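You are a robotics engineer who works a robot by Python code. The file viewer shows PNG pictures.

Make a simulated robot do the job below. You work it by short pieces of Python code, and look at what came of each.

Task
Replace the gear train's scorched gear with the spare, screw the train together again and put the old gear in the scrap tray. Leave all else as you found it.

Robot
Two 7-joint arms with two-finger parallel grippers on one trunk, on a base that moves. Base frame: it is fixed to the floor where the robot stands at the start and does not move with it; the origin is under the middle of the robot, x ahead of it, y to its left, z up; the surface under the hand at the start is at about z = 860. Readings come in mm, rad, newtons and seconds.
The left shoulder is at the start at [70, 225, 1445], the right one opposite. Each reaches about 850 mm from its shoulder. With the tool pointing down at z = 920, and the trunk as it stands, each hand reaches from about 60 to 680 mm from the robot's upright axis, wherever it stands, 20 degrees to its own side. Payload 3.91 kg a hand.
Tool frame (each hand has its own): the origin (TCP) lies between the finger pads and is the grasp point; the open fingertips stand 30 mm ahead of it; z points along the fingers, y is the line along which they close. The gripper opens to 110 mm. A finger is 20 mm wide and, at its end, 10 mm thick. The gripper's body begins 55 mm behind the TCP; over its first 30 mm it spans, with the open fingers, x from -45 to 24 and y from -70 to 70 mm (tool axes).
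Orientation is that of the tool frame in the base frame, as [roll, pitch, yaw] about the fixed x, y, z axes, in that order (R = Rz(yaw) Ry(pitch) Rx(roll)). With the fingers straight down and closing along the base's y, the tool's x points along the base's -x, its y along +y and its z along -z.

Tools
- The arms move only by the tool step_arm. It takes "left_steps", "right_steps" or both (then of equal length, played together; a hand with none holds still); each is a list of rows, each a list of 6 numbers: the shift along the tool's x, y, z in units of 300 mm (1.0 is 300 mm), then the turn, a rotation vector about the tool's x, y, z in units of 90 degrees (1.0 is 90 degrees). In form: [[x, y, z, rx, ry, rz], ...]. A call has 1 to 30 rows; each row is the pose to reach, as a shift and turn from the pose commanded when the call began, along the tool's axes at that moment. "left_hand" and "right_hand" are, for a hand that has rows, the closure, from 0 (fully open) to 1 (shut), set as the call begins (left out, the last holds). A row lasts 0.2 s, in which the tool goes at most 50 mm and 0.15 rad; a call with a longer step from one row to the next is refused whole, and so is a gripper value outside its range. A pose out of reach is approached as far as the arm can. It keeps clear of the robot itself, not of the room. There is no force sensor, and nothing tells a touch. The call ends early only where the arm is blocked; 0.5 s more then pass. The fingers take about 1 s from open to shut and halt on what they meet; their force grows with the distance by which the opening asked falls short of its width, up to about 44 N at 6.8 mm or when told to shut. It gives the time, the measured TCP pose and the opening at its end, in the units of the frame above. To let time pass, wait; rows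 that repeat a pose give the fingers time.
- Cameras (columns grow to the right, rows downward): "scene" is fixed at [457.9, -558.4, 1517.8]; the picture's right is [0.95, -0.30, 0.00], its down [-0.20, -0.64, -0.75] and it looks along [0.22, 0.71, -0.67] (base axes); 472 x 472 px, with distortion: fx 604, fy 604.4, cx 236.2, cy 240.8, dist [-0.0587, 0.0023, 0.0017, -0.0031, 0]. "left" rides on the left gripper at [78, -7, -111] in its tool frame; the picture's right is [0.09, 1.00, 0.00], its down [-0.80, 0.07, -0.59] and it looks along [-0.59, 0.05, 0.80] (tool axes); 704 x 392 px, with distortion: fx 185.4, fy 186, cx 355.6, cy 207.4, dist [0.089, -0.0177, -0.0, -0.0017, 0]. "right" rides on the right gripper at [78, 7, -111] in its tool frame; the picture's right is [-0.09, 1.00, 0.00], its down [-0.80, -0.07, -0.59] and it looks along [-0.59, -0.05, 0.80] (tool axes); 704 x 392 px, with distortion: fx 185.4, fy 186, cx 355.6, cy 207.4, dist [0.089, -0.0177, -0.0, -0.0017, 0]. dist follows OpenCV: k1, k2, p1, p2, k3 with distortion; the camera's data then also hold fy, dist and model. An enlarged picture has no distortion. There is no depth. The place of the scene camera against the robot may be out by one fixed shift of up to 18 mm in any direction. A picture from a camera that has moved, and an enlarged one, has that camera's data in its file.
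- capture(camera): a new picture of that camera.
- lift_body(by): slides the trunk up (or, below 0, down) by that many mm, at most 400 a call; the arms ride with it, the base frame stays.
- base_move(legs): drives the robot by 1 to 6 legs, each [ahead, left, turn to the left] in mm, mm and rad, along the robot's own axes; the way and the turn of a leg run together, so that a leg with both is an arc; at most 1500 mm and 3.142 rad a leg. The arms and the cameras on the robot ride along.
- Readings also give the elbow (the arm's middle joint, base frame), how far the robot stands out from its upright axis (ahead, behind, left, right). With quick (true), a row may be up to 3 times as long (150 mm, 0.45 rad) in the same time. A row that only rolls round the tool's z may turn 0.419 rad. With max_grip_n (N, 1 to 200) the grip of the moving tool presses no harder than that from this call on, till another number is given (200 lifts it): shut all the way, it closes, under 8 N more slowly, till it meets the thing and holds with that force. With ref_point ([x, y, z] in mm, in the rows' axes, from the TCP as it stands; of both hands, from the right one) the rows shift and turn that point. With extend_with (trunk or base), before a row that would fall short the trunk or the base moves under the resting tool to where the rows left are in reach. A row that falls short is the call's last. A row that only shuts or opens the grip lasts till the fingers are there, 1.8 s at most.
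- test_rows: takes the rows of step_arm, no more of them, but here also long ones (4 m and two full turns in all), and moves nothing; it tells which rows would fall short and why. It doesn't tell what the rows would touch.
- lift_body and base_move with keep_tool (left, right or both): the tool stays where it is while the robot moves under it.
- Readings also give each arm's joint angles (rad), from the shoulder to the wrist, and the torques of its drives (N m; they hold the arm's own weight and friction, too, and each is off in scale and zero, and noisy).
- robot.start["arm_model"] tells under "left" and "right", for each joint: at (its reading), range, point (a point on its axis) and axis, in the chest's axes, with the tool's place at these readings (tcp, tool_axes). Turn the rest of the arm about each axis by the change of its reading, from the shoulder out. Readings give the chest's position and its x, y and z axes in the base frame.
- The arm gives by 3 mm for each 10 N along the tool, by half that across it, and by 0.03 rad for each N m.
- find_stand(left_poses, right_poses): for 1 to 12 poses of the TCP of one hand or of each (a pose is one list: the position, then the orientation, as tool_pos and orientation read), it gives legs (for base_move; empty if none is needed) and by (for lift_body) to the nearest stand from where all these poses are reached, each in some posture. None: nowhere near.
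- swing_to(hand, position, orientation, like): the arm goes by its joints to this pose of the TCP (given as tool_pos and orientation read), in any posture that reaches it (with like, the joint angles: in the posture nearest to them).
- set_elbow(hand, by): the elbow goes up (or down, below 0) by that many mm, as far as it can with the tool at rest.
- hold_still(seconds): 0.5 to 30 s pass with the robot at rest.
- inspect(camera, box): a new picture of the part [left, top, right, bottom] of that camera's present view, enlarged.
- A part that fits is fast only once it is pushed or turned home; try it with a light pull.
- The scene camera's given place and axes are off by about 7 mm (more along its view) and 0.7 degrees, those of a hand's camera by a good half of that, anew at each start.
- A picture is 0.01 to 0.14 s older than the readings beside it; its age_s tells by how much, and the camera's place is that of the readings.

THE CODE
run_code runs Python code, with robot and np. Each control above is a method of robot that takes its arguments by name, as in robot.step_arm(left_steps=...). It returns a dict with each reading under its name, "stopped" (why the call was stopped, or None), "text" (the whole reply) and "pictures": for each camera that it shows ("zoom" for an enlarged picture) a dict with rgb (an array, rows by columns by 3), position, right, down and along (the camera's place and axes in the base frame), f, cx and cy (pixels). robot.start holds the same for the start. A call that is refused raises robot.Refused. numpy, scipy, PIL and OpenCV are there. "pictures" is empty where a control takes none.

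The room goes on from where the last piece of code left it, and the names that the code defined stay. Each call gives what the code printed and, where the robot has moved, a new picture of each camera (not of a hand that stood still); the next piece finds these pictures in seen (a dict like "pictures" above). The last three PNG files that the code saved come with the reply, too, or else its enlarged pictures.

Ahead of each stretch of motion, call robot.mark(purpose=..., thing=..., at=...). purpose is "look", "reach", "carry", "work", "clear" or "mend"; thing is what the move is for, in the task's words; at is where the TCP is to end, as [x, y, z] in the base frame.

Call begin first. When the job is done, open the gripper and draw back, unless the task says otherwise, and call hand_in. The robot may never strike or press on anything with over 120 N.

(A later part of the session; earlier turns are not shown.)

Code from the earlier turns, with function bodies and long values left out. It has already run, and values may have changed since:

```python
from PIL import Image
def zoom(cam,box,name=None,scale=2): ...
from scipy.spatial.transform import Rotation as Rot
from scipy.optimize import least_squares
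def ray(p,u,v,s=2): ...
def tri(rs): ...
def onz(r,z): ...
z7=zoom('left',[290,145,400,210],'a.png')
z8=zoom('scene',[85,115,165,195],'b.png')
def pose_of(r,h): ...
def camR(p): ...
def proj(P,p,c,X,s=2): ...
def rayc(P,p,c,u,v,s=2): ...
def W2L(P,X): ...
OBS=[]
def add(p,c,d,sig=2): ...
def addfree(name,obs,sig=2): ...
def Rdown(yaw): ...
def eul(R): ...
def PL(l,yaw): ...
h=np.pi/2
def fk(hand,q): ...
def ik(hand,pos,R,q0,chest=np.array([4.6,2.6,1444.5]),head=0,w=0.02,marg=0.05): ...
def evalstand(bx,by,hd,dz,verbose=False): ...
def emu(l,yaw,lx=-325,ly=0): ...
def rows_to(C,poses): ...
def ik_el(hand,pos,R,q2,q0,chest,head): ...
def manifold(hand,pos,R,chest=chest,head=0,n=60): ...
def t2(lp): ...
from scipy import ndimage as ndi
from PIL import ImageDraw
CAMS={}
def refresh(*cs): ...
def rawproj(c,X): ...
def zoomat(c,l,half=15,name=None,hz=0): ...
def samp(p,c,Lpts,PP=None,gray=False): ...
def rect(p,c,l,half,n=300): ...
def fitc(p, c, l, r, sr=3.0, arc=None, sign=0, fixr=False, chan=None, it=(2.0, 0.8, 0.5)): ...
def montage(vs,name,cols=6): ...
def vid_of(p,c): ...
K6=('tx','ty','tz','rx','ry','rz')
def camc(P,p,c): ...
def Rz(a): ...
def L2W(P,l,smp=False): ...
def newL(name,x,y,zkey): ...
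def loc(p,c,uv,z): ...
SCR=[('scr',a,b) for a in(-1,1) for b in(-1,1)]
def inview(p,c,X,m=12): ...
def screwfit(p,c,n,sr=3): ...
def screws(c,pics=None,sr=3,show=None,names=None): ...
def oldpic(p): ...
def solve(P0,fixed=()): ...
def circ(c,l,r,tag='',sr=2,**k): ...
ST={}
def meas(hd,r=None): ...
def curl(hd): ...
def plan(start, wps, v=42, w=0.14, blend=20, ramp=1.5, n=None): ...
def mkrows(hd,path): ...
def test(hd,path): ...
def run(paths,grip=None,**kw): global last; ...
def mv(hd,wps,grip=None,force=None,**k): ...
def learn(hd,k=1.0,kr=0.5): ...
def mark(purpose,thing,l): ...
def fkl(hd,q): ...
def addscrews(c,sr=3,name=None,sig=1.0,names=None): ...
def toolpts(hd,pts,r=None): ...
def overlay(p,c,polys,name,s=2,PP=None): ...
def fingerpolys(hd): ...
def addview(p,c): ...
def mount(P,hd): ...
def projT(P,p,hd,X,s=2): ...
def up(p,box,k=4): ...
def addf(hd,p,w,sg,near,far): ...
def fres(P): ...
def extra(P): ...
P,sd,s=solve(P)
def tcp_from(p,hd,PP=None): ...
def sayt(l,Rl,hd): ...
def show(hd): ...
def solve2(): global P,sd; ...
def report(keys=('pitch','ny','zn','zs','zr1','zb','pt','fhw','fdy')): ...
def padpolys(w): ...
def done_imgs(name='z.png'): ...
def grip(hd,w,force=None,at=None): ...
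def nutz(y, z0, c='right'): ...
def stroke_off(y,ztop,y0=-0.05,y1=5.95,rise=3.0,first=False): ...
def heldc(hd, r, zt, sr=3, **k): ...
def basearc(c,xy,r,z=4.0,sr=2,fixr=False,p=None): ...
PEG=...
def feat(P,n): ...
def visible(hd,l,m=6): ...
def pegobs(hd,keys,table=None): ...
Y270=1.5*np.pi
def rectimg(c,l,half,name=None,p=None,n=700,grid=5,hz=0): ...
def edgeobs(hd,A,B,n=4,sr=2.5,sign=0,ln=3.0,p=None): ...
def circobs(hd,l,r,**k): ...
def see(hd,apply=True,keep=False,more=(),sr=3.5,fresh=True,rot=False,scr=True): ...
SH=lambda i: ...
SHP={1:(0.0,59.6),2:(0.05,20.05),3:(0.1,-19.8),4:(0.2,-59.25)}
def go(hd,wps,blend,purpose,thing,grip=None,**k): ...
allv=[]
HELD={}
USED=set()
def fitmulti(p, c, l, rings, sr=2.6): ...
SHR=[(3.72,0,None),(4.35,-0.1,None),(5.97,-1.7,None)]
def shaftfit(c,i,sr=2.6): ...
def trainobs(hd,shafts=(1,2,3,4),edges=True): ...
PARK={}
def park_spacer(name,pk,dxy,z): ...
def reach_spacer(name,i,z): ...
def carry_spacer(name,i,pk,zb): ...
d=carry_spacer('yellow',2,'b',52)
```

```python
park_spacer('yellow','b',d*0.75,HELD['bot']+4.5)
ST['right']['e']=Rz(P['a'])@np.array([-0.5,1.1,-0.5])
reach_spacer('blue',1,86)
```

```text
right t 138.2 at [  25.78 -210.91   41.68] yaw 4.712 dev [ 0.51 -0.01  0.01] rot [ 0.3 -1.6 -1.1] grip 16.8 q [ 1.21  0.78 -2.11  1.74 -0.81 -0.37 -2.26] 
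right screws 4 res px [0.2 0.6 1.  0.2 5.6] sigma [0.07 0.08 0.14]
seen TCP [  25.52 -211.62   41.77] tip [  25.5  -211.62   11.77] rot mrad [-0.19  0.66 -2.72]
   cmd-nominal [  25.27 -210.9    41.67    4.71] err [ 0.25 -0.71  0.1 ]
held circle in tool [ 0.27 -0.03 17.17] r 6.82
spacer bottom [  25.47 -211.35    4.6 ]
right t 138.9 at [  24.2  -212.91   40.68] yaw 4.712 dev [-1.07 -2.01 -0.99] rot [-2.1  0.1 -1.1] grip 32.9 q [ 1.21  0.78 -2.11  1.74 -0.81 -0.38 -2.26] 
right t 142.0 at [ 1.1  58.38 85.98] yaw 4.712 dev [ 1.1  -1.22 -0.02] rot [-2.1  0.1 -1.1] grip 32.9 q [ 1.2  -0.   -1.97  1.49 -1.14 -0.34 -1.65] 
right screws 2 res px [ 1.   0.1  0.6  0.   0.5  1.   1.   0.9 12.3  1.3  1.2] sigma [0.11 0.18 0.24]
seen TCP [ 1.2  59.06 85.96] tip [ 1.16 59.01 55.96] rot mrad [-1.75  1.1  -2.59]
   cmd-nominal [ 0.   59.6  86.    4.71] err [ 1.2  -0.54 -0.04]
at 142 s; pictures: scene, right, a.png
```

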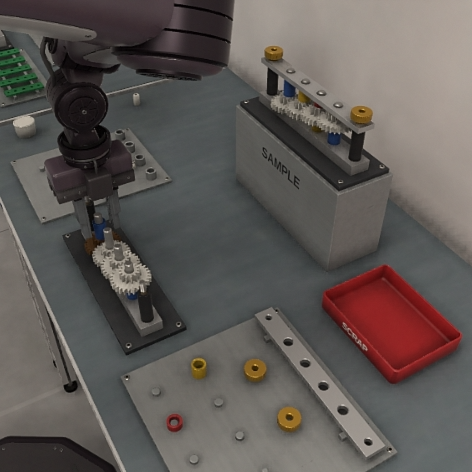

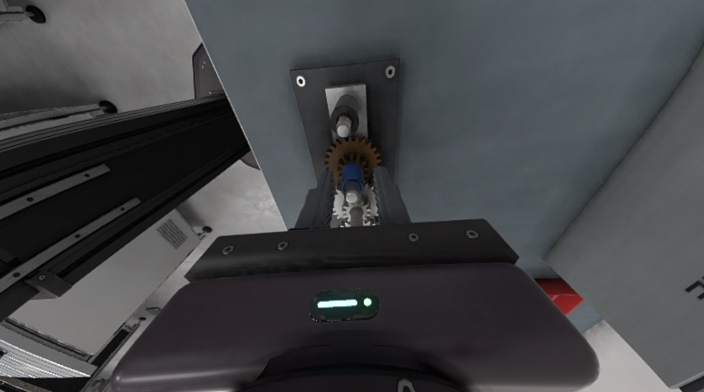

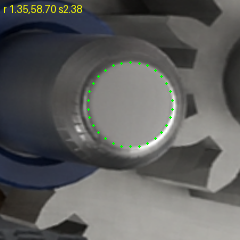

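```python
d=carry_spacer('blue',1,'a',42);print(d)
refresh('scene');p=zoomat('scene',[0,20,60],70,'b.png')
```

```text
right t 142.9 at [-0.57 59.16 86.28] yaw 4.712 dev [-0.57 -0.44  0.28] rot [-2.1  0.1 -1.1] grip 17.0 q [ 1.2  -0.01 -1.97  1.49 -1.14 -0.34 -1.65] 
right screws 2 res px [1.6 0.3 2.1 0.2 0.4 1.2 0.8 0.6 1.  1.5 0.6] sigma [0.12 0.2  0.25]
seen TCP [ 0.02 59.4  86.46] tip [-0.01 59.3  56.46] rot mrad [-3.31  0.97 -2.67]
   cmd-nominal [ 0.   59.6  86.    4.71] err [ 0.02 -0.2   0.46]
bottom below TCP 44.461664359303086
right t 146.8 at [ -35.98 -214.34   61.68] yaw 4.712 dev [-0.98 -2.44  0.22] rot [-2.1  0.1 -1.1] grip 17.0 q [ 1.24  0.87 -2.2   1.95 -0.78 -0.5  -2.2 ] 
right screws 4 res px [0.3 0.3 0.2 0.4 4.4] sigma [0.07 0.16 0.23]
seen TCP [ -36.22 -213.32   61.67] tip [ -36.29 -213.32   31.67] rot mrad [-0.2   2.17 -2.92]
   cmd-nominal [ -35.   -211.9    61.46    4.71] err [-1.22 -1.42  0.21]
held circle in tool [-0.09 -0.09 14.46] r 7.04
spacer bottom [ -36.41 -213.42   17.21] peg (-35.0, -211.9)
[1.41 1.52]
at 147 s; pictures: scene, right, a.png, b.png
```

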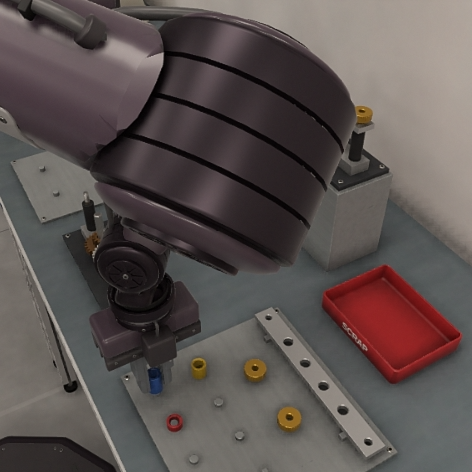

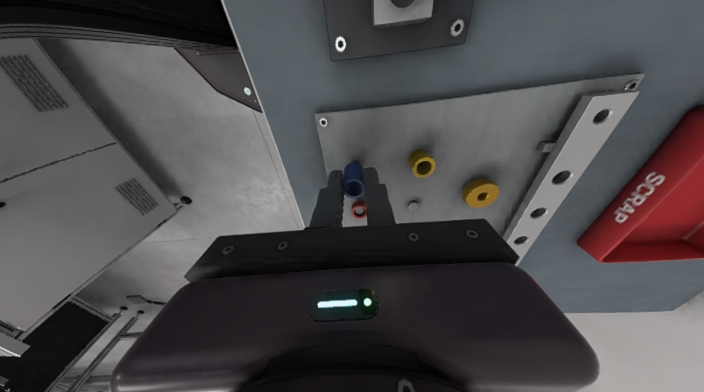

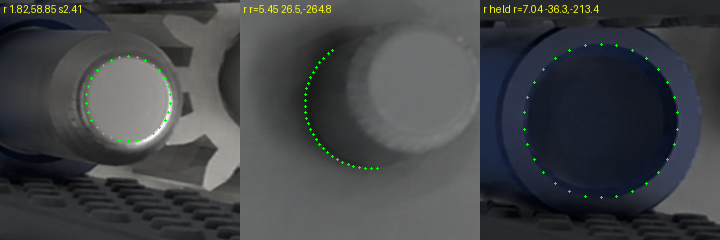

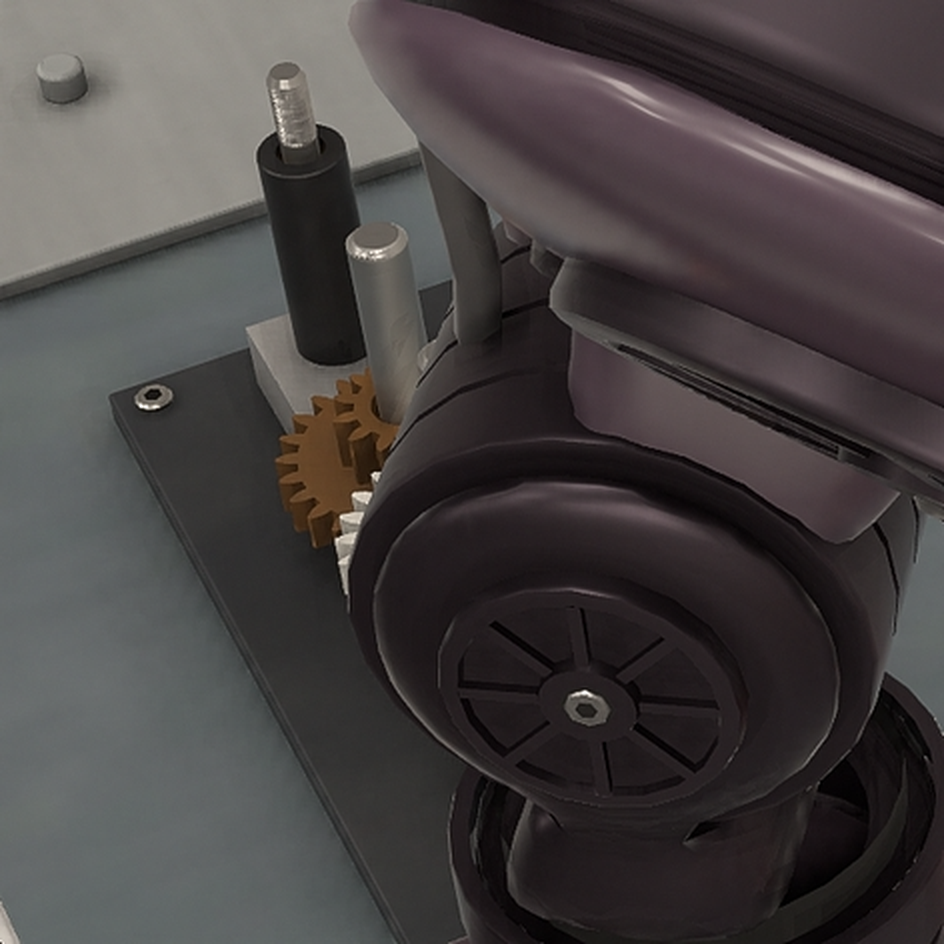

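```python
park_spacer('blue','a',d*0.7,HELD['bot']+4.3)
c=curl('right');YM=-h
pr=plan(c,[[c[0],c[1],c[2]+45,Y270],[60,-260,125,Y270],[150,-300,125,Y270]],blend=[18,30])
GZ={1:22.0,2:32.0,3:42.0,4:52.0}   # underside of each wheel
pl=plan(curl('left'),[[20,60,165,-1.25],[*SHP[4],150,YM+0.03],[*SHP[4],GZ[4]+31.8,YM,15]],blend=[50,25])
n=max(len(pr),len(pl));pr=list(pr)+[pr[-1]]*(n-len(pr));print(n)
t=robot.test_rows(left_steps=mkrows('left',pl)[0],right_steps=mkrows('right',pr)[0])['text'];print(t)
for k in ('k1','k2','spare'): print(k,W2L(P,feat(P,('free',k))))
if 'every row' in t:
    mark('reach','top gear of the train',pl[-1]);run({'left':pl,'right':pr},{'left':70})
    allv=[];see('left',apply=False,more=trainobs('left',(1,2,3,4)),fresh=False);montage(allv,'a.png')
    p=zoomat('left',[0,SHP[4][1],65],45,'b.png')
```

```text
right t 148.0 at [ -35.42 -212.31   48.08] yaw 4.712 dev [-1.41 -1.47 -0.68] rot [-2.1  0.1 -1.1] grip 17.0 q [ 1.21  0.84 -2.2   1.91 -0.75 -0.49 -2.21] 
right screws 4 res px [0.6 0.5 0.3 0.1 2.6] sigma [0.05 0.09 0.16]
seen TCP [ -34.57 -211.86   48.87] tip [ -34.65 -211.9    18.87] rot mrad [-1.3   2.82 -3.08]
   cmd-nominal [ -34.01 -210.84   48.76    4.71] err [-0.56 -1.02  0.11]
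held circle in tool [-0.09 -0.08 14.46] r 7.04
spacer bottom [ -34.78 -212.      4.41]
right t 148.7 at [ -35.52 -212.29   48.18] yaw 4.712 dev [-1.5  -1.45 -0.58] rot [-3.7  2.8 -1.1] grip 33.1 q [ 1.21  0.84 -2.2   1.91 -0.76 -0.49 -2.21] 
18
every row is in reach
k1 [145.19 210.53  19.54]
k2 [145.15 260.58  19.54]
spare [107.02 265.81  23.63]
left t 153.4 at [ -3.67 -60.73  86.97] yaw -1.571 dev [-3.87 -1.48  3.17] rot [ 0.4 -1.6  3.9] grip 69.9 q [ 1.21 -0.02 -1.98  1.49 -1.13 -0.34  1.51] 
right t 153.4 at [ 150.   -300.26  125.88] yaw 4.712 dev [-0.   -0.26  0.88] rot [-2.7  3.1 -1.1] grip 33.1 q [ 1.47  0.85 -2.08  1.52 -0.98 -0.04 -2.47] 
left screws 2 res px [ 0.8  0.5 16.8  4.8  0.9  1.4  0.6  0.3  0.  10.7 10.4 10.9  2.4] sigma [0.1  0.07 0.16]
seen TCP [ -2.57 -60.21  86.19] tip [ -2.59 -60.35  56.19] rot mrad [-4.75  0.78  2.51]
   cmd-nominal [  0.2  -59.25  83.8   -1.57] err [-2.77 -0.96  2.39]
at 153 s; pictures: scene, right, left, a.png, b.png
```

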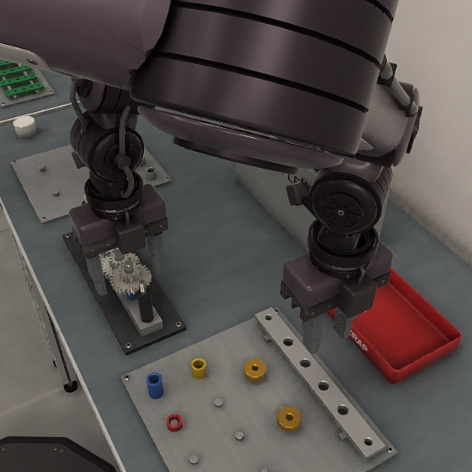

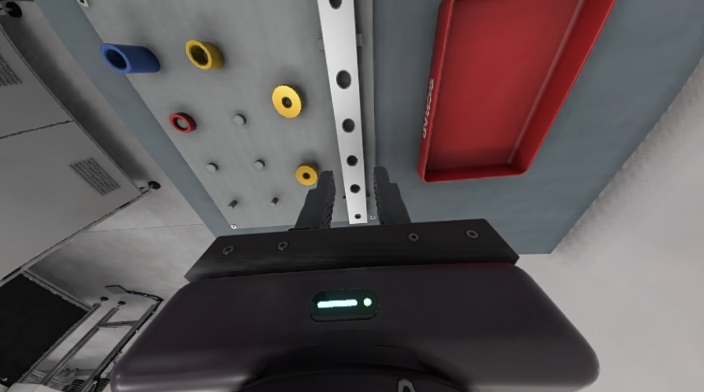

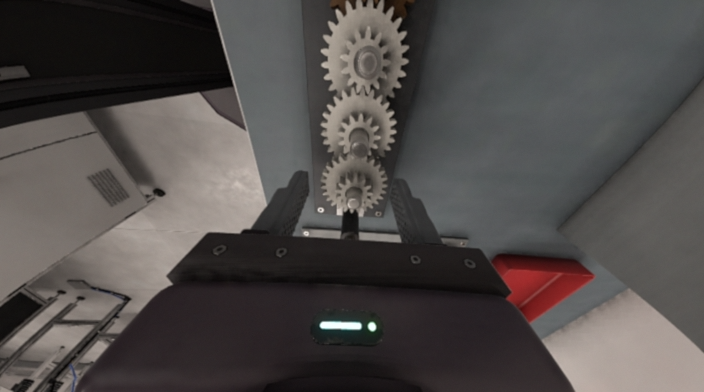

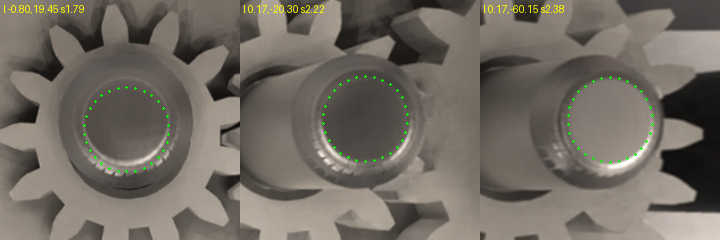

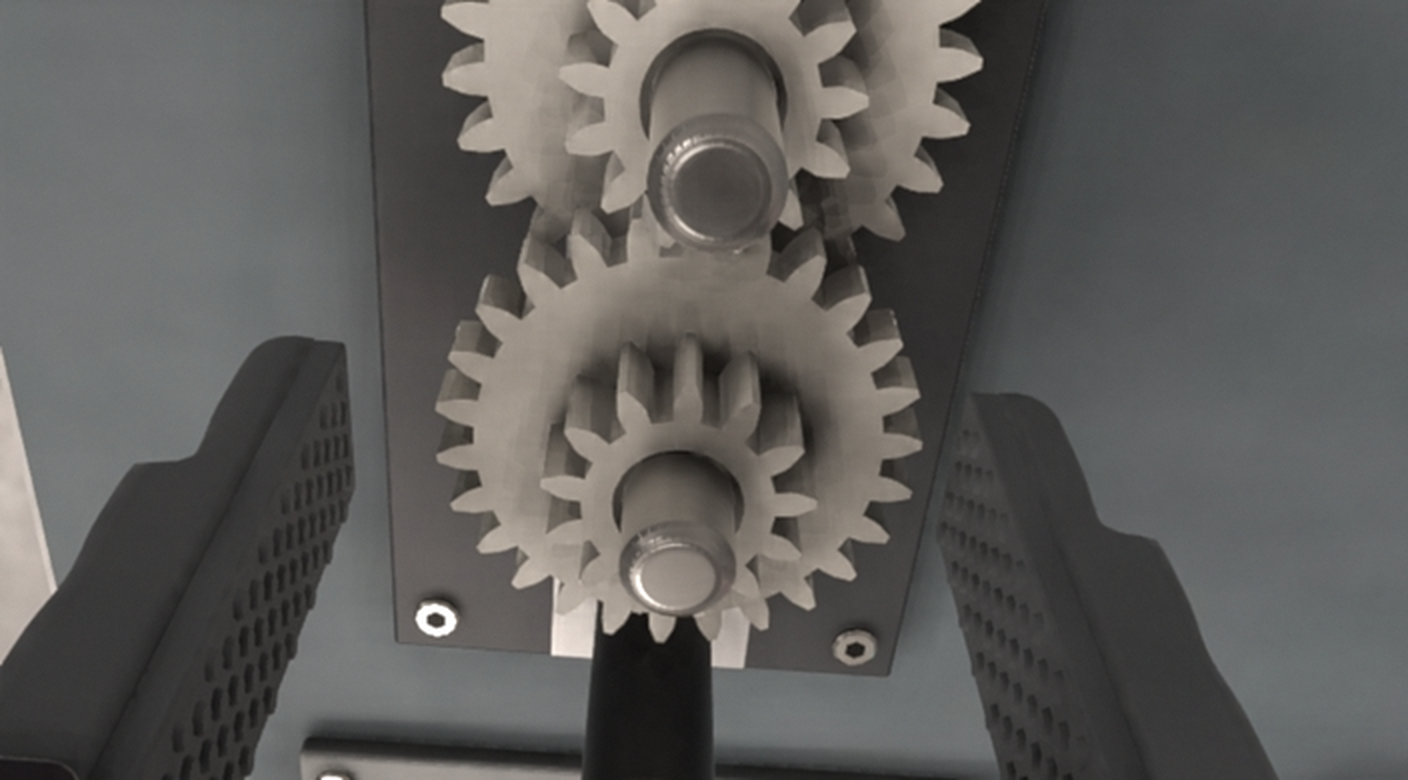

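```python
pg=zoomat('left',[0,SHP[2][1],45],32)
montage([('wheel z40',rectimg('left',[0,20,40],32,p=pg,n=900,grid=4)),('pin z52',rectimg('left',[0,20,52],18,p=pg,n=900,grid=2))],'a.png')
montage([('wheel z60',rectimg('left',[0,-59.3,60],32,n=900,grid=4)),('pin z72',rectimg('left',[0,-59.3,72],18,n=900,grid=2))],'b.png')
```

```text
at 153 s; pictures: a.png, b.png
```

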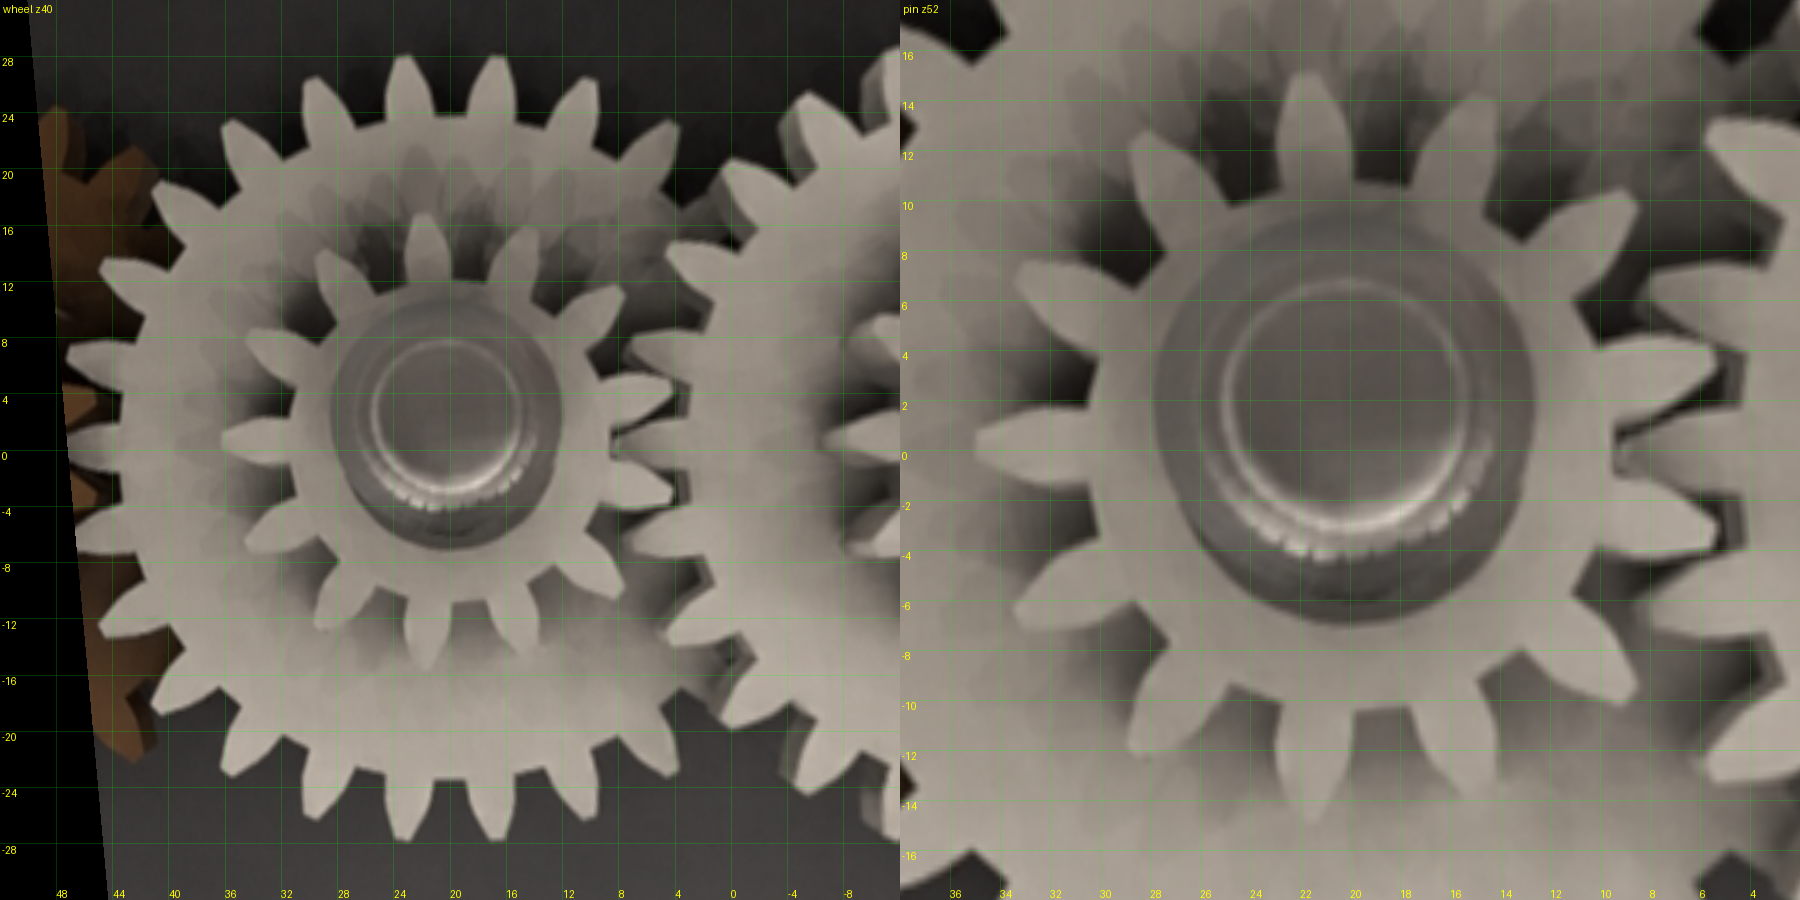

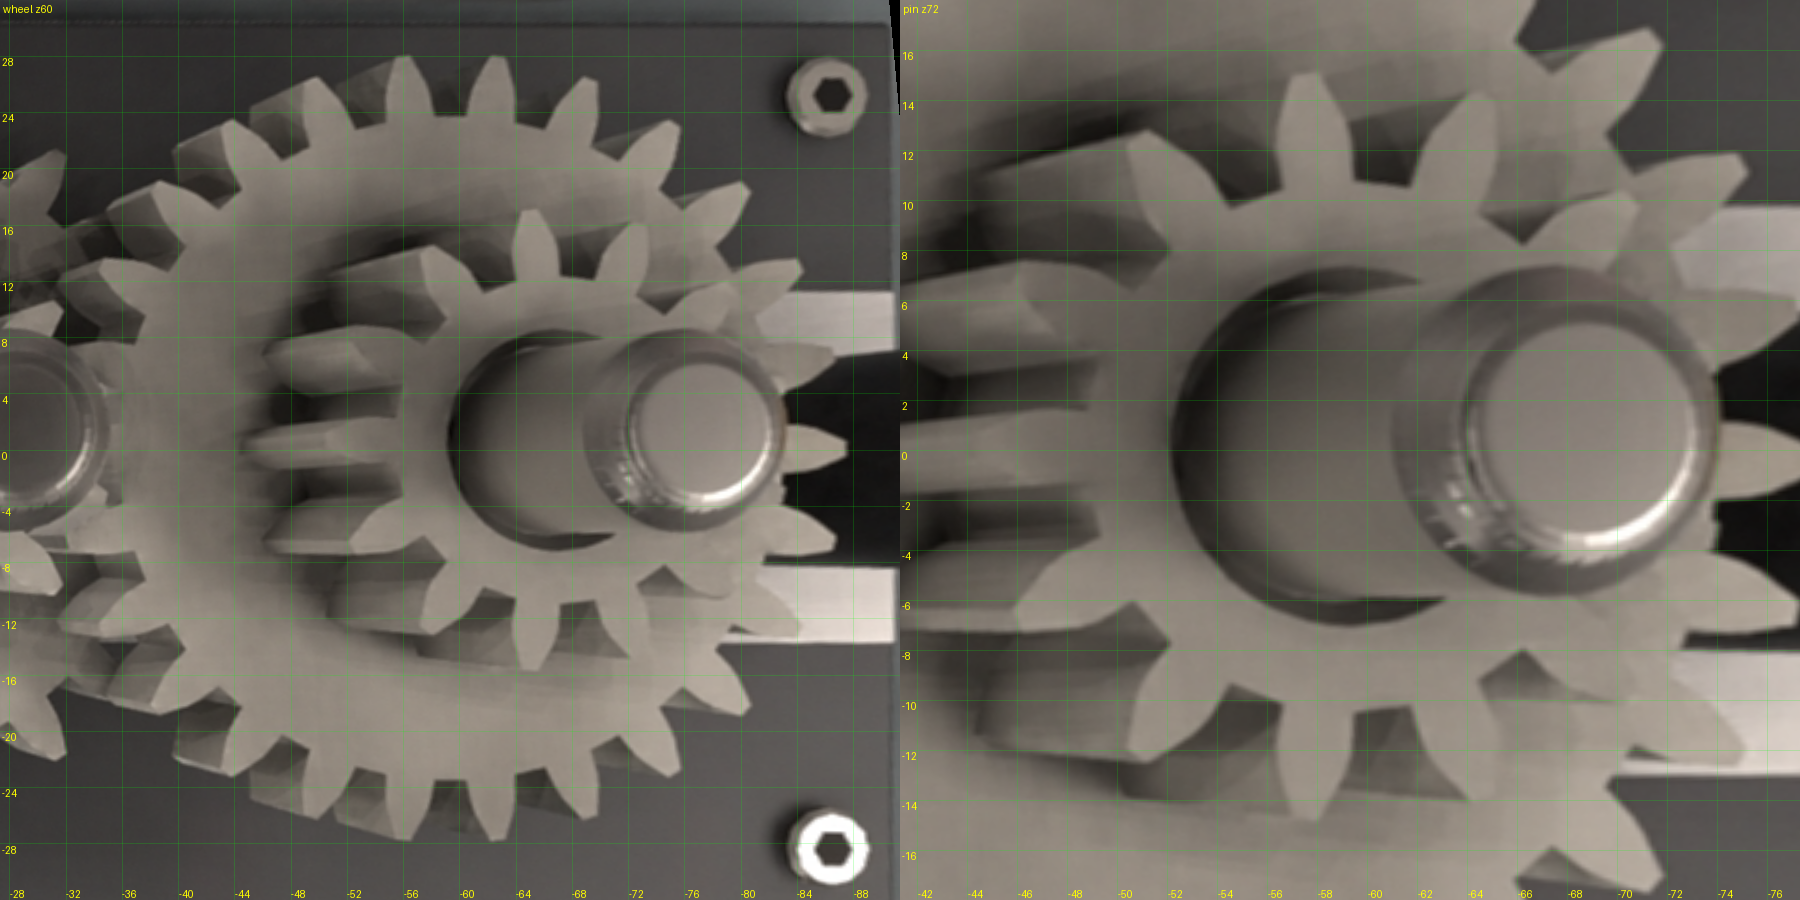

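```python
def outline(N,prof):
    pts=[];nr=[];prof=np.array(prof,float)
    T=[];Nn=[]
    for a,b in zip(prof[:-1],prof[1:]):
        for f in (0.25,0.75):
            q=a+(b-a)*f;t=(b-a)/np.linalg.norm(b-a);n=np.array([-t[1],t[0]])
            for sg in(1,-1): T.append(q*[1,sg]);Nn.append(n*[1,sg])
    T.append([prof[-1][0],0]);Nn.append([1,0])
    rr=np.hypot(*prof[0]);g=np.pi/N
    for dg in(-0.2*g,0.2*g): T.append([rr*np.cos(g+dg),rr*np.sin(g+dg)]);Nn.append([np.cos(g+dg),np.sin(g+dg)])
    T=np.array(T);Nn=np.array(Nn)
    for k in range(N):
        R=Rz(2*np.pi*k/N)[:2,:2];pts.append(T@R.T);nr.append(Nn@R.T)
    return np.concatenate(pts),np.concatenate(nr)
WO=outline(26,[(23.45,1.75),(24.7,1.72),(26.2,1.36),(28.0,0.55)])
PO=outline(13,[(10.4,1.42),(12.2,1.55),(13.4,1.25),(15.0,0.45)])
def gearfit(c,xy,zb,sr=2.4,ph=None,p=None,dph=None,tag=''):
    # zb: underside of the wheel; phase: direction of a pinion tooth, from local +Y, anticlockwise
    p=p or zoomat(c,[*xy,zb+12],31,hz=5);F=[]
    for (pts,nr),dz,half in ((WO,8,34),(PO,20,21)):
        n=int(half*20);im=rect(p,c,[*xy,zb+dz],half,n);g=np.log(im.mean(-1)+25)
        F.append((pts,nr,half,{s_:(-ndi.gaussian_filter(g,s_,order=(1,0)),-ndi.gaussian_filter(g,s_,order=(0,1))) for s_ in (3,1.3)},im))
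    def score(X,sg,which=(0,1),sc_=1.0):
        X=np.atleast_2d(X);a=X[:,2:3]+h;ca,sa=np.cos(a),np.sin(a);tot=0
        for w in which:
            pts,nr,half,G,_=F[w]
            x=X[:,0:1]+(ca*pts[:,0]-sa*pts[:,1])*sc_;y=X[:,1:2]+(sa*pts[:,0]+ca*pts[:,1])*sc_;co=[(half-x)*10-0.5,(half-y)*10-0.5]
            v=ndi.map_coordinates(G[sg][0],co,order=1)*(ca*nr[:,0]-sa*nr[:,1])+ndi.map_coordinates(G[sg][1],co,order=1)*(sa*nr[:,0]+ca*nr[:,1])
            tot=tot+np.tanh(np.abs(v)/(0.09/sg)).mean(1)
        return tot
    d=np.arange(-sr,sr+.01,0.4);phs=np.arange(-np.pi/13,np.pi/13,0.02) if ph is None else ph+np.arange(-0.1,0.101,0.02)
    X=np.stack(np.meshgrid(d,d,phs,indexing='ij'),-1).reshape(-1,3);x=X[score(X,3).argmax()]
    from scipy.optimize import minimize
    def ref(x,which):
        o=minimize(lambda y:-score([y[0],y[1],y[2]/25],1.3,which,1+y[3]/25)[0],[x[0],x[1],x[2]*25,0],method='Nelder-Mead',options=dict(initial_simplex=np.r_[[[x[0],x[1],x[2]*25,0]],np.array([x[0],x[1],x[2]*25,0])+np.eye(4)*0.15],xatol=0.005,fatol=1e-5))
        return np.array([o.x[0],o.x[1],o.x[2]/25,1+o.x[3]/25,-o.fun])
    w=ref(x,(0,));q=ref(x,(1,))
    for (pts,nr,half,G,im),r_ in zip(F,(w,q)):
        vis=Image.fromarray(im.astype(np.uint8)).resize((480,480));dr=ImageDraw.Draw(vis);Q=pts@Rz(r_[2]+h)[:2,:2].T*r_[3]+r_[:2]
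        for a,b in Q: u=(half-b)/half*240;v=(half-a)/half*240;dr.point([u,v],fill=(0,255,0))
        gv.append((f'{c} {tag}',vis))
    W=np.r_[xy[0]+w[0],xy[1]+w[1],zb+8];Q=np.r_[xy[0]+q[0],xy[1]+q[1],zb+20]
    print(f'gear {tag} {c}: wheel',W,'ph %.4f sc %.4f s%.2f'%tuple(w[2:]),'| pinion',Q,'ph %.4f sc %.4f s%.2f'%tuple(q[2:]))
    return dict(p=p,W=W,Q=Q,ph=w[2],phq=q[2],sc=w[3])
gv=[];refresh('scene')
for i in (2,3,4): gearfit('left',SHP[i],GZ[i],ph=0,tag=i)
gearfit('scene',SHP[4],GZ[4],ph=0,tag=4)
gearfit('scene',(107,265.8),4,p=z8,tag='spare')
gearfit('left',(107,265.8),4,p=z7,tag='spare')
montage(gv,'a.png',4)
```

```text
gear 2 left: wheel [ 0.11 19.91 40.  ] ph -0.0012 sc 1.0038 s0.76 | pinion [ 0.13 19.99 52.  ] ph -0.0014 sc 1.0008 s0.81
gear 3 left: wheel [  0.08 -19.43  50.  ] ph -0.0002 sc 1.0039 s0.72 | pinion [  0.08 -19.4   62.  ] ph -0.0009 sc 1.0054 s0.72
gear 4 left: wheel [  0.14 -59.35  60.  ] ph -0.0004 sc 1.0042 s0.82 | pinion [  0.18 -59.31  72.  ] ph 0.0004 sc 1.0059 s0.61
gear 4 scene: wheel [  0.02 -59.18  60.  ] ph 0.0006 sc 1.0022 s0.59 | pinion [  0.01 -59.18  72.  ] ph -0.0002 sc 1.0032 s0.50
gear spare scene: wheel [107.   266.16  12.  ] ph 0.1733 sc 1.0061 s0.70 | pinion [107.03 266.16  24.  ] ph 0.1721 sc 1.0091 s0.76
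gear spare left: wheel [107.33 265.81  12.  ] ph 0.1720 sc 1.0068 s0.88 | pinion [107.35 265.81  24.  ] ph 0.1722 sc 1.0074 s0.69
at 153 s; pictures: a.png
```

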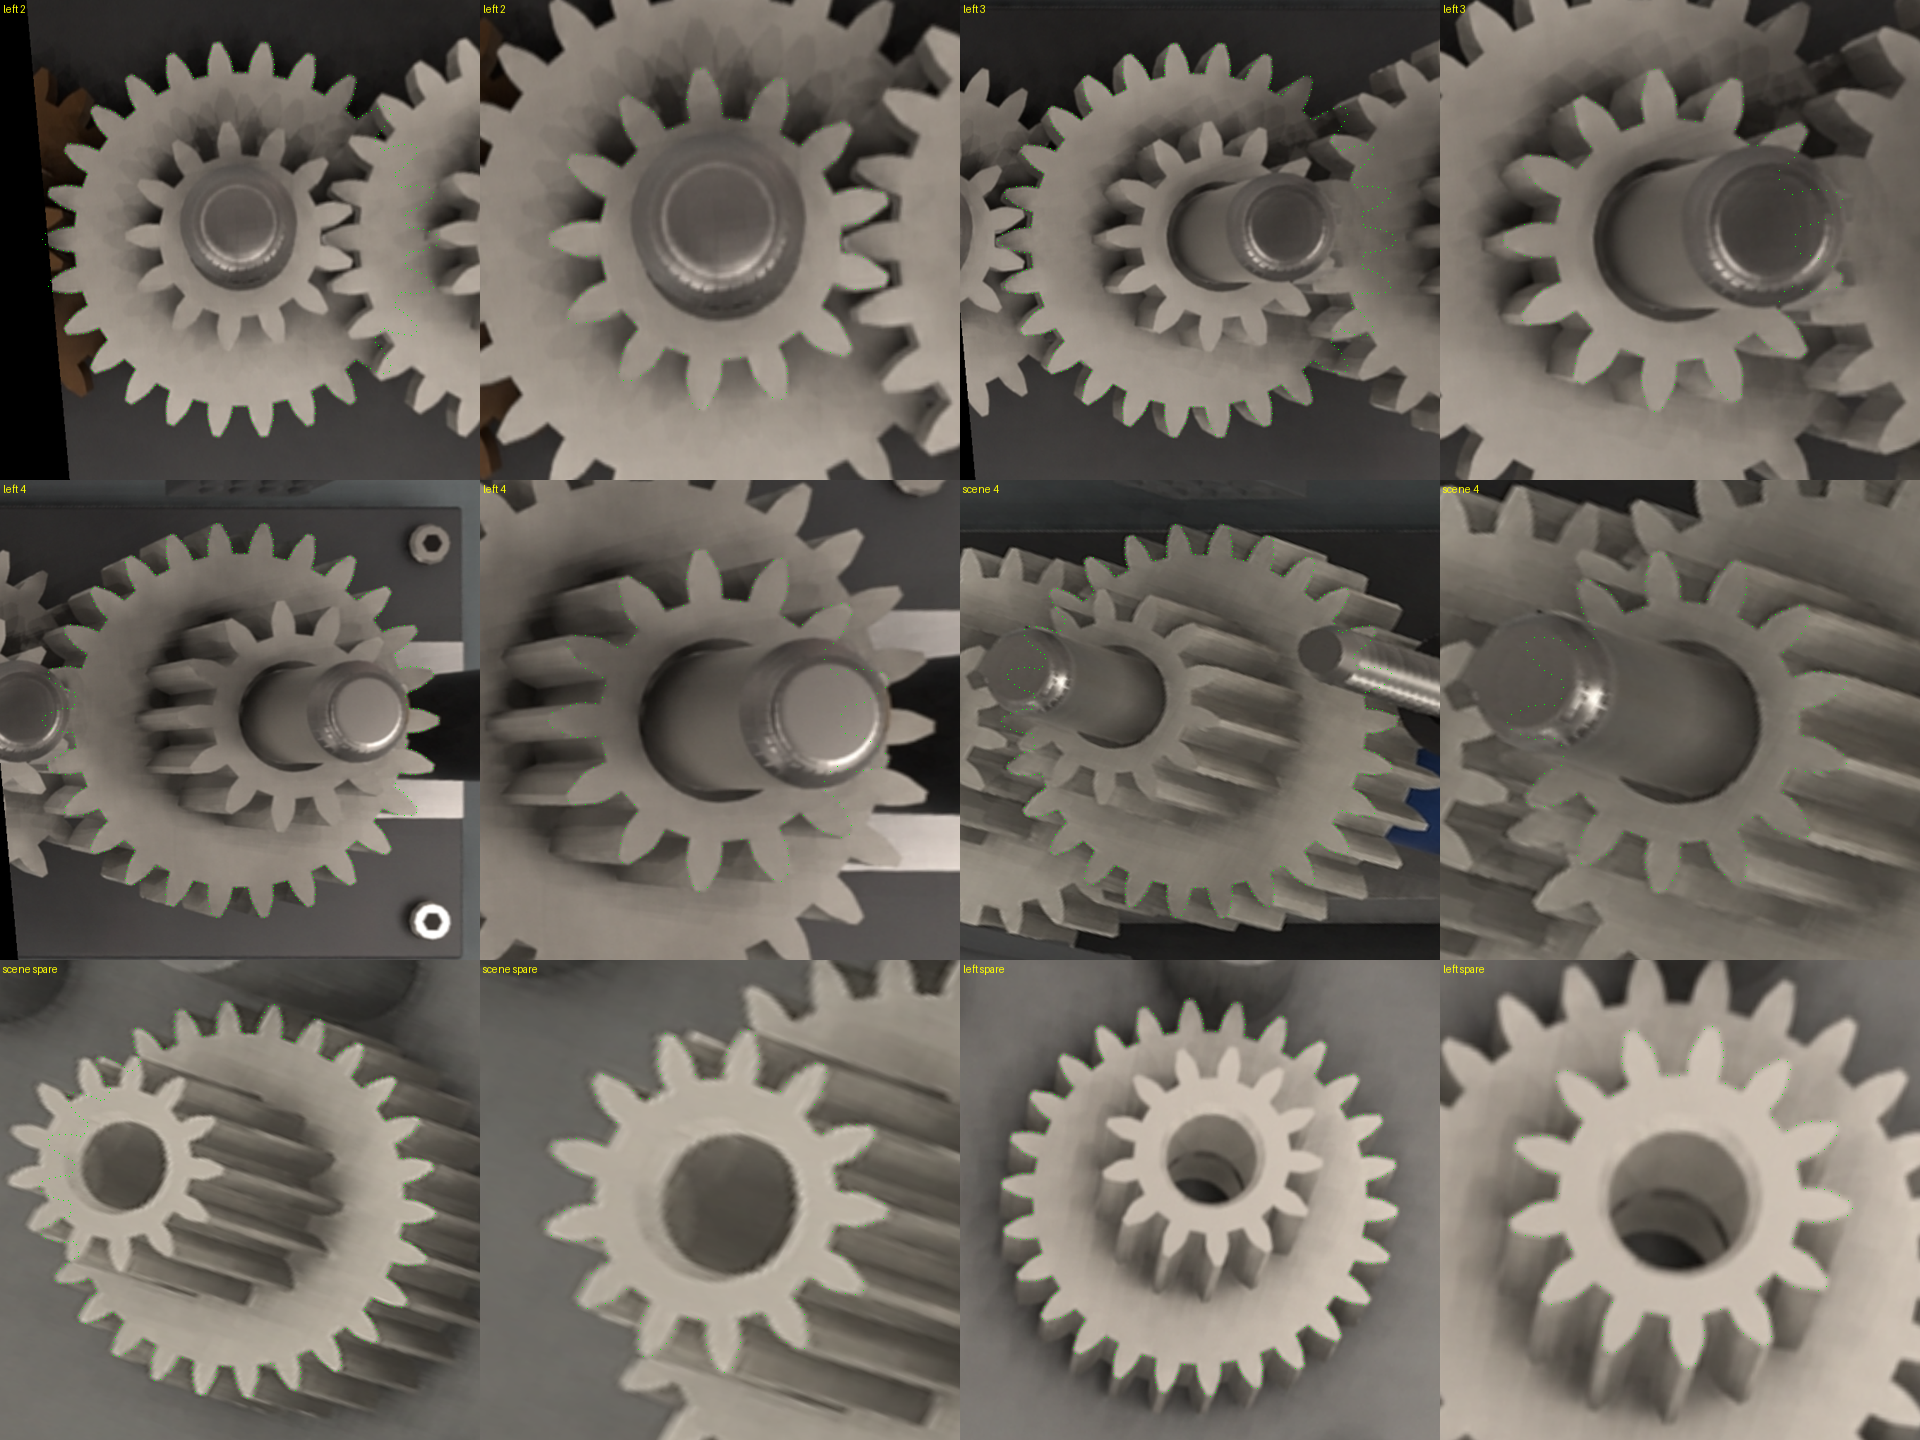

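```python
def see(hd,apply=True,keep=False,more=(),sr=3.5,fresh=True,rot=False,scr=True):
    if fresh: refresh(hd)
    pc=CAMS[hd];camc(P,pc,hd);v=pc['_v'];addview(pc,hd)
    names=[n for n in SCR if visible(hd,W2L(P,feat(P,n))) or (inview(pc,hd,feat(P,n),-60) and rawproj(hd,feat(P,n))[0][1]<(228 if 170<rawproj(hd,feat(P,n))[0][0]<530 else 270))]
    o=screws(hd,sr=sr,names=names)[0] if names and scr else []
    obs=[(p,n,uv) for p,c,n,uv,d in o];ns=len(obs);obs+=list(more)
    for ob in obs: camc(P,ob[0],hd)
    vv=set(ob[0]['_v'] for ob in obs)|{v}
    def PPof(x):
        PP=dict(P)
        for w in vv: PP.update({w+k:a for k,a in zip(K6,x)})
        return PP
    def parts(x):
        PP=PPof(x);r=[]
        for ob in obs:
            e=proj(PP,ob[0],hd,feat(P,ob[1]))[0]-ob[2];r.append(e if len(ob)==3 else np.array([e@ob[3]]))
        return r
    wts=np.array([1.0]*ns+[0.5]*(len(obs)-ns))
    def res(x): return np.r_[np.concatenate([a*w for a,w in zip(parts(x),wts)]),x[:3]/1.5,x[3:]/0.003]
    x=np.zeros(6)
    for it in range(2):
        s_=least_squares(res,x,x_scale=[1,1,1,.003,.003,.003],loss='soft_l1',f_scale=1.0);x=s_.x
        rs=np.array([np.abs(a).max() for a in parts(x)]);wts[rs>6]=0
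    P.update(PPof(x))
    J=np.array([(tcp_from(pc,hd,PPof(x+np.eye(6)[i]*1e-4))[0]-tcp_from(pc,hd)[0])/1e-4 for i in range(6)]).T
    sig=np.sqrt(np.diag(J@np.linalg.inv(s_.jac.T@s_.jac)@J.T))
    print(hd,'screws',ns,'res px',rs.round(1),'sigma',sig)
    l,Rl=tcp_from(pc,hd);tip,w=sayt(l,Rl,hd)
    if keep:
        for p,n,uv in obs[:ns]: OBS.append((p,hd,n,uv,1.0))
    S=ST[hd];S['seen']=(l,Rl);print('   cmd-nominal',curl(hd),'err',l-curl(hd)[:3])
    if apply:
        S['b']=l-meas(hd)[0];S['e']=L2W(P,l)-S['p']
        if rot: S['er']=Rot.from_matrix(Rz(P['a'])@Rl@S['R'].T).as_rotvec()
    return l,Rl
def ingrip(hd,g):
    l,Rl=ST[hd]['seen'];t=Rl.T@(g['W']-l);print('gear in tool',t);return t
see('left',more=trainobs('left',(3,4)),fresh=False)
ST['left']['e']=ST['left']['e']-Rz(P['a'])@np.array([-0.4,-0.15,0])
mv('left',[[0.1,-59.3,83.4,YM]],v=4,ramp=1)
gv=[];allv=[];see('left',apply=False,more=trainobs('left',(3,4)),fresh=False);ingrip('left',gearfit('left',SHP[4],GZ[4],ph=0))
montage(allv,'a.png')
```

```text
left screws 2 res px [1.  0.9 0.5 1.8 0.3 0.3 0.4 0.4 7.6 7.2 6.1 8.7] sigma [0.09 0.19 0.35]
seen TCP [ -2.66 -60.66  85.58] tip [ -2.67 -60.81  55.59] rot mrad [-5.11  0.18  4.12]
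   cmd-nominal [  0.2  -59.25  83.8   -1.57] err [-2.86 -1.41  1.78]
left t 154.0 at [  1.17 -59.58  82.68] yaw -1.571 dev [ 1.07 -0.28 -0.72] rot [-0.8 -0.8  2.9] grip 69.9 q [ 1.2  -0.02 -1.99  1.48 -1.13 -0.33  1.5 ] 
left screws 2 res px [0.9 1.  0.4 1.  0.3 0.2 0.1 0.8 7.5 6.8 6.  9.1] sigma [0.08 0.2  0.36]
seen TCP [  0.   -59.6   83.12] tip [ -0.01 -59.72  53.12] rot mrad [-4.05  0.57  3.72]
   cmd-nominal [  0.1  -59.3   83.4   -1.57] err [-0.1  -0.3  -0.28]
gear  left: wheel [  0.01 -59.51  60.  ] ph 0.0011 sc 0.9997 s0.81 | pinion [  0.02 -59.44  72.  ] ph 0.0018 sc 1.0001 s0.63
gear in tool [ 0.18  0.01 23.12]
at 154 s; pictures: scene, a.png
```

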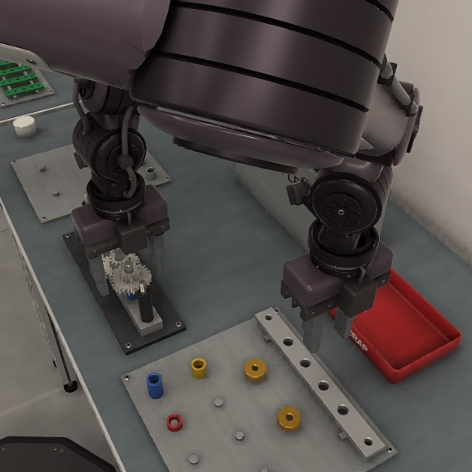

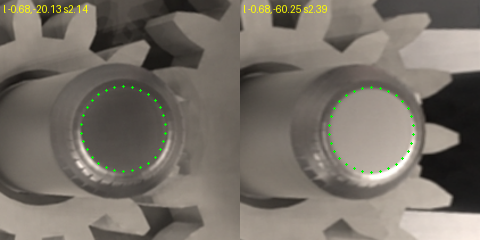

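```python
GPEG={'A':(-19.9,245.8),'B':(-19.85,330.9),'C':(65.4,245.8),'D':(65.45,331.0)}
def heldgear(hd,dz,ph=0.0,tag='held'):
    l,Rl=ST[hd]['seen'];c=l+Rl[:,2]*dz
    g=gearfit(hd,c[:2],c[2]-8,ph=ph,tag=tag,sr=2.0);t=Rl.T@(g['W']-l);q=Rl.T@(g['Q']-l)
    yaw=np.arctan2(-Rl[0,1],Rl[1,1]);g['t']=t;g['q']=q;g['rel']=(g['ph']-(yaw+h)+np.pi)%(2*np.pi)-np.pi
    print('  in tool: wheel',t,'pinion',q,'phase rel %.4f'%g['rel']);return g
mark('carry','top gear of the train',[*GPEG['D'],35])
grip('left',0)
gv=[];allv=[];l,Rl=see('left',apply=False,more=trainobs('left',(3,4)),fresh=False);DZ=l[2]-60;heldgear('left',DZ)
c=curl('left');mv('left',[[c[0],c[1],128,YM]],v=7)
l,Rl=see('left',apply=False,more=trainobs('left',(1,2,3)),fresh=False);heldgear('left',DZ)
refresh('scene');p=zoomat('scene',[0,-50,80],45,'b.png',20);montage(gv,'a.png',4)
```

```text
left t 155.6 at [  0.93 -59.73  83.08] yaw -1.571 dev [ 0.83 -0.43 -0.32] rot [0.6 1.8 2.9] grip 54.2 q [ 1.2  -0.02 -1.99  1.48 -1.13 -0.33  1.5 ] 
left screws 2 res px [1.1 3.  0.9 5.6 0.  0.4 0.3 0.9 3.8 2.9 1.7 0.2] sigma [0.1  0.15 0.23]
seen TCP [ -0.19 -59.89  82.93] tip [ -0.37 -60.01  52.93] rot mrad [-3.87  6.    4.05]
   cmd-nominal [  0.1  -59.3   83.4   -1.57] err [-0.29 -0.59 -0.47]
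gear held left: wheel [ -0.45 -59.41  60.  ] ph 0.0017 sc 0.9942 s0.77 | pinion [ -0.39 -59.28  72.  ] ph 0.0018 sc 0.9951 s0.63
  in tool: wheel [ 0.57 -0.12 22.93] pinion [ 0.65 -0.13 10.93] phase rel -0.0023
left t 157.6 at [  0.04 -59.12 126.98] yaw -1.571 dev [-0.06  0.18 -1.02] rot [1.9 5.1 4.9] grip 54.2 q [ 1.27  0.01 -1.91  1.59 -1.23 -0.31  1.58] 
left screws 2 res px [16.4  0.4 18.   4.9  0.9  0.1  1.2  1.3  5.7  3.4  2.3  0.3] sigma [0.43 1.01 0.34]
seen TCP [ -0.19 -58.84 126.94] tip [ -0.23 -59.01  96.94] rot mrad [-5.55  1.18  6.13]
   cmd-nominal [  0.1  -59.3  128.    -1.57] err [-0.29  0.46 -1.06]
gear held left: wheel [ -0.35 -58.39 104.  ] ph 0.0025 sc 0.9943 s0.81 | pinion [ -0.35 -58.25 116.  ] ph 0.0019 sc 0.9941 s0.70
  in tool: wheel [ 0.58 -0.12 22.93] pinion [ 0.65 -0.13 10.93] phase rel -0.0037
at 158 s; pictures: scene, left, b.png, a.png
```

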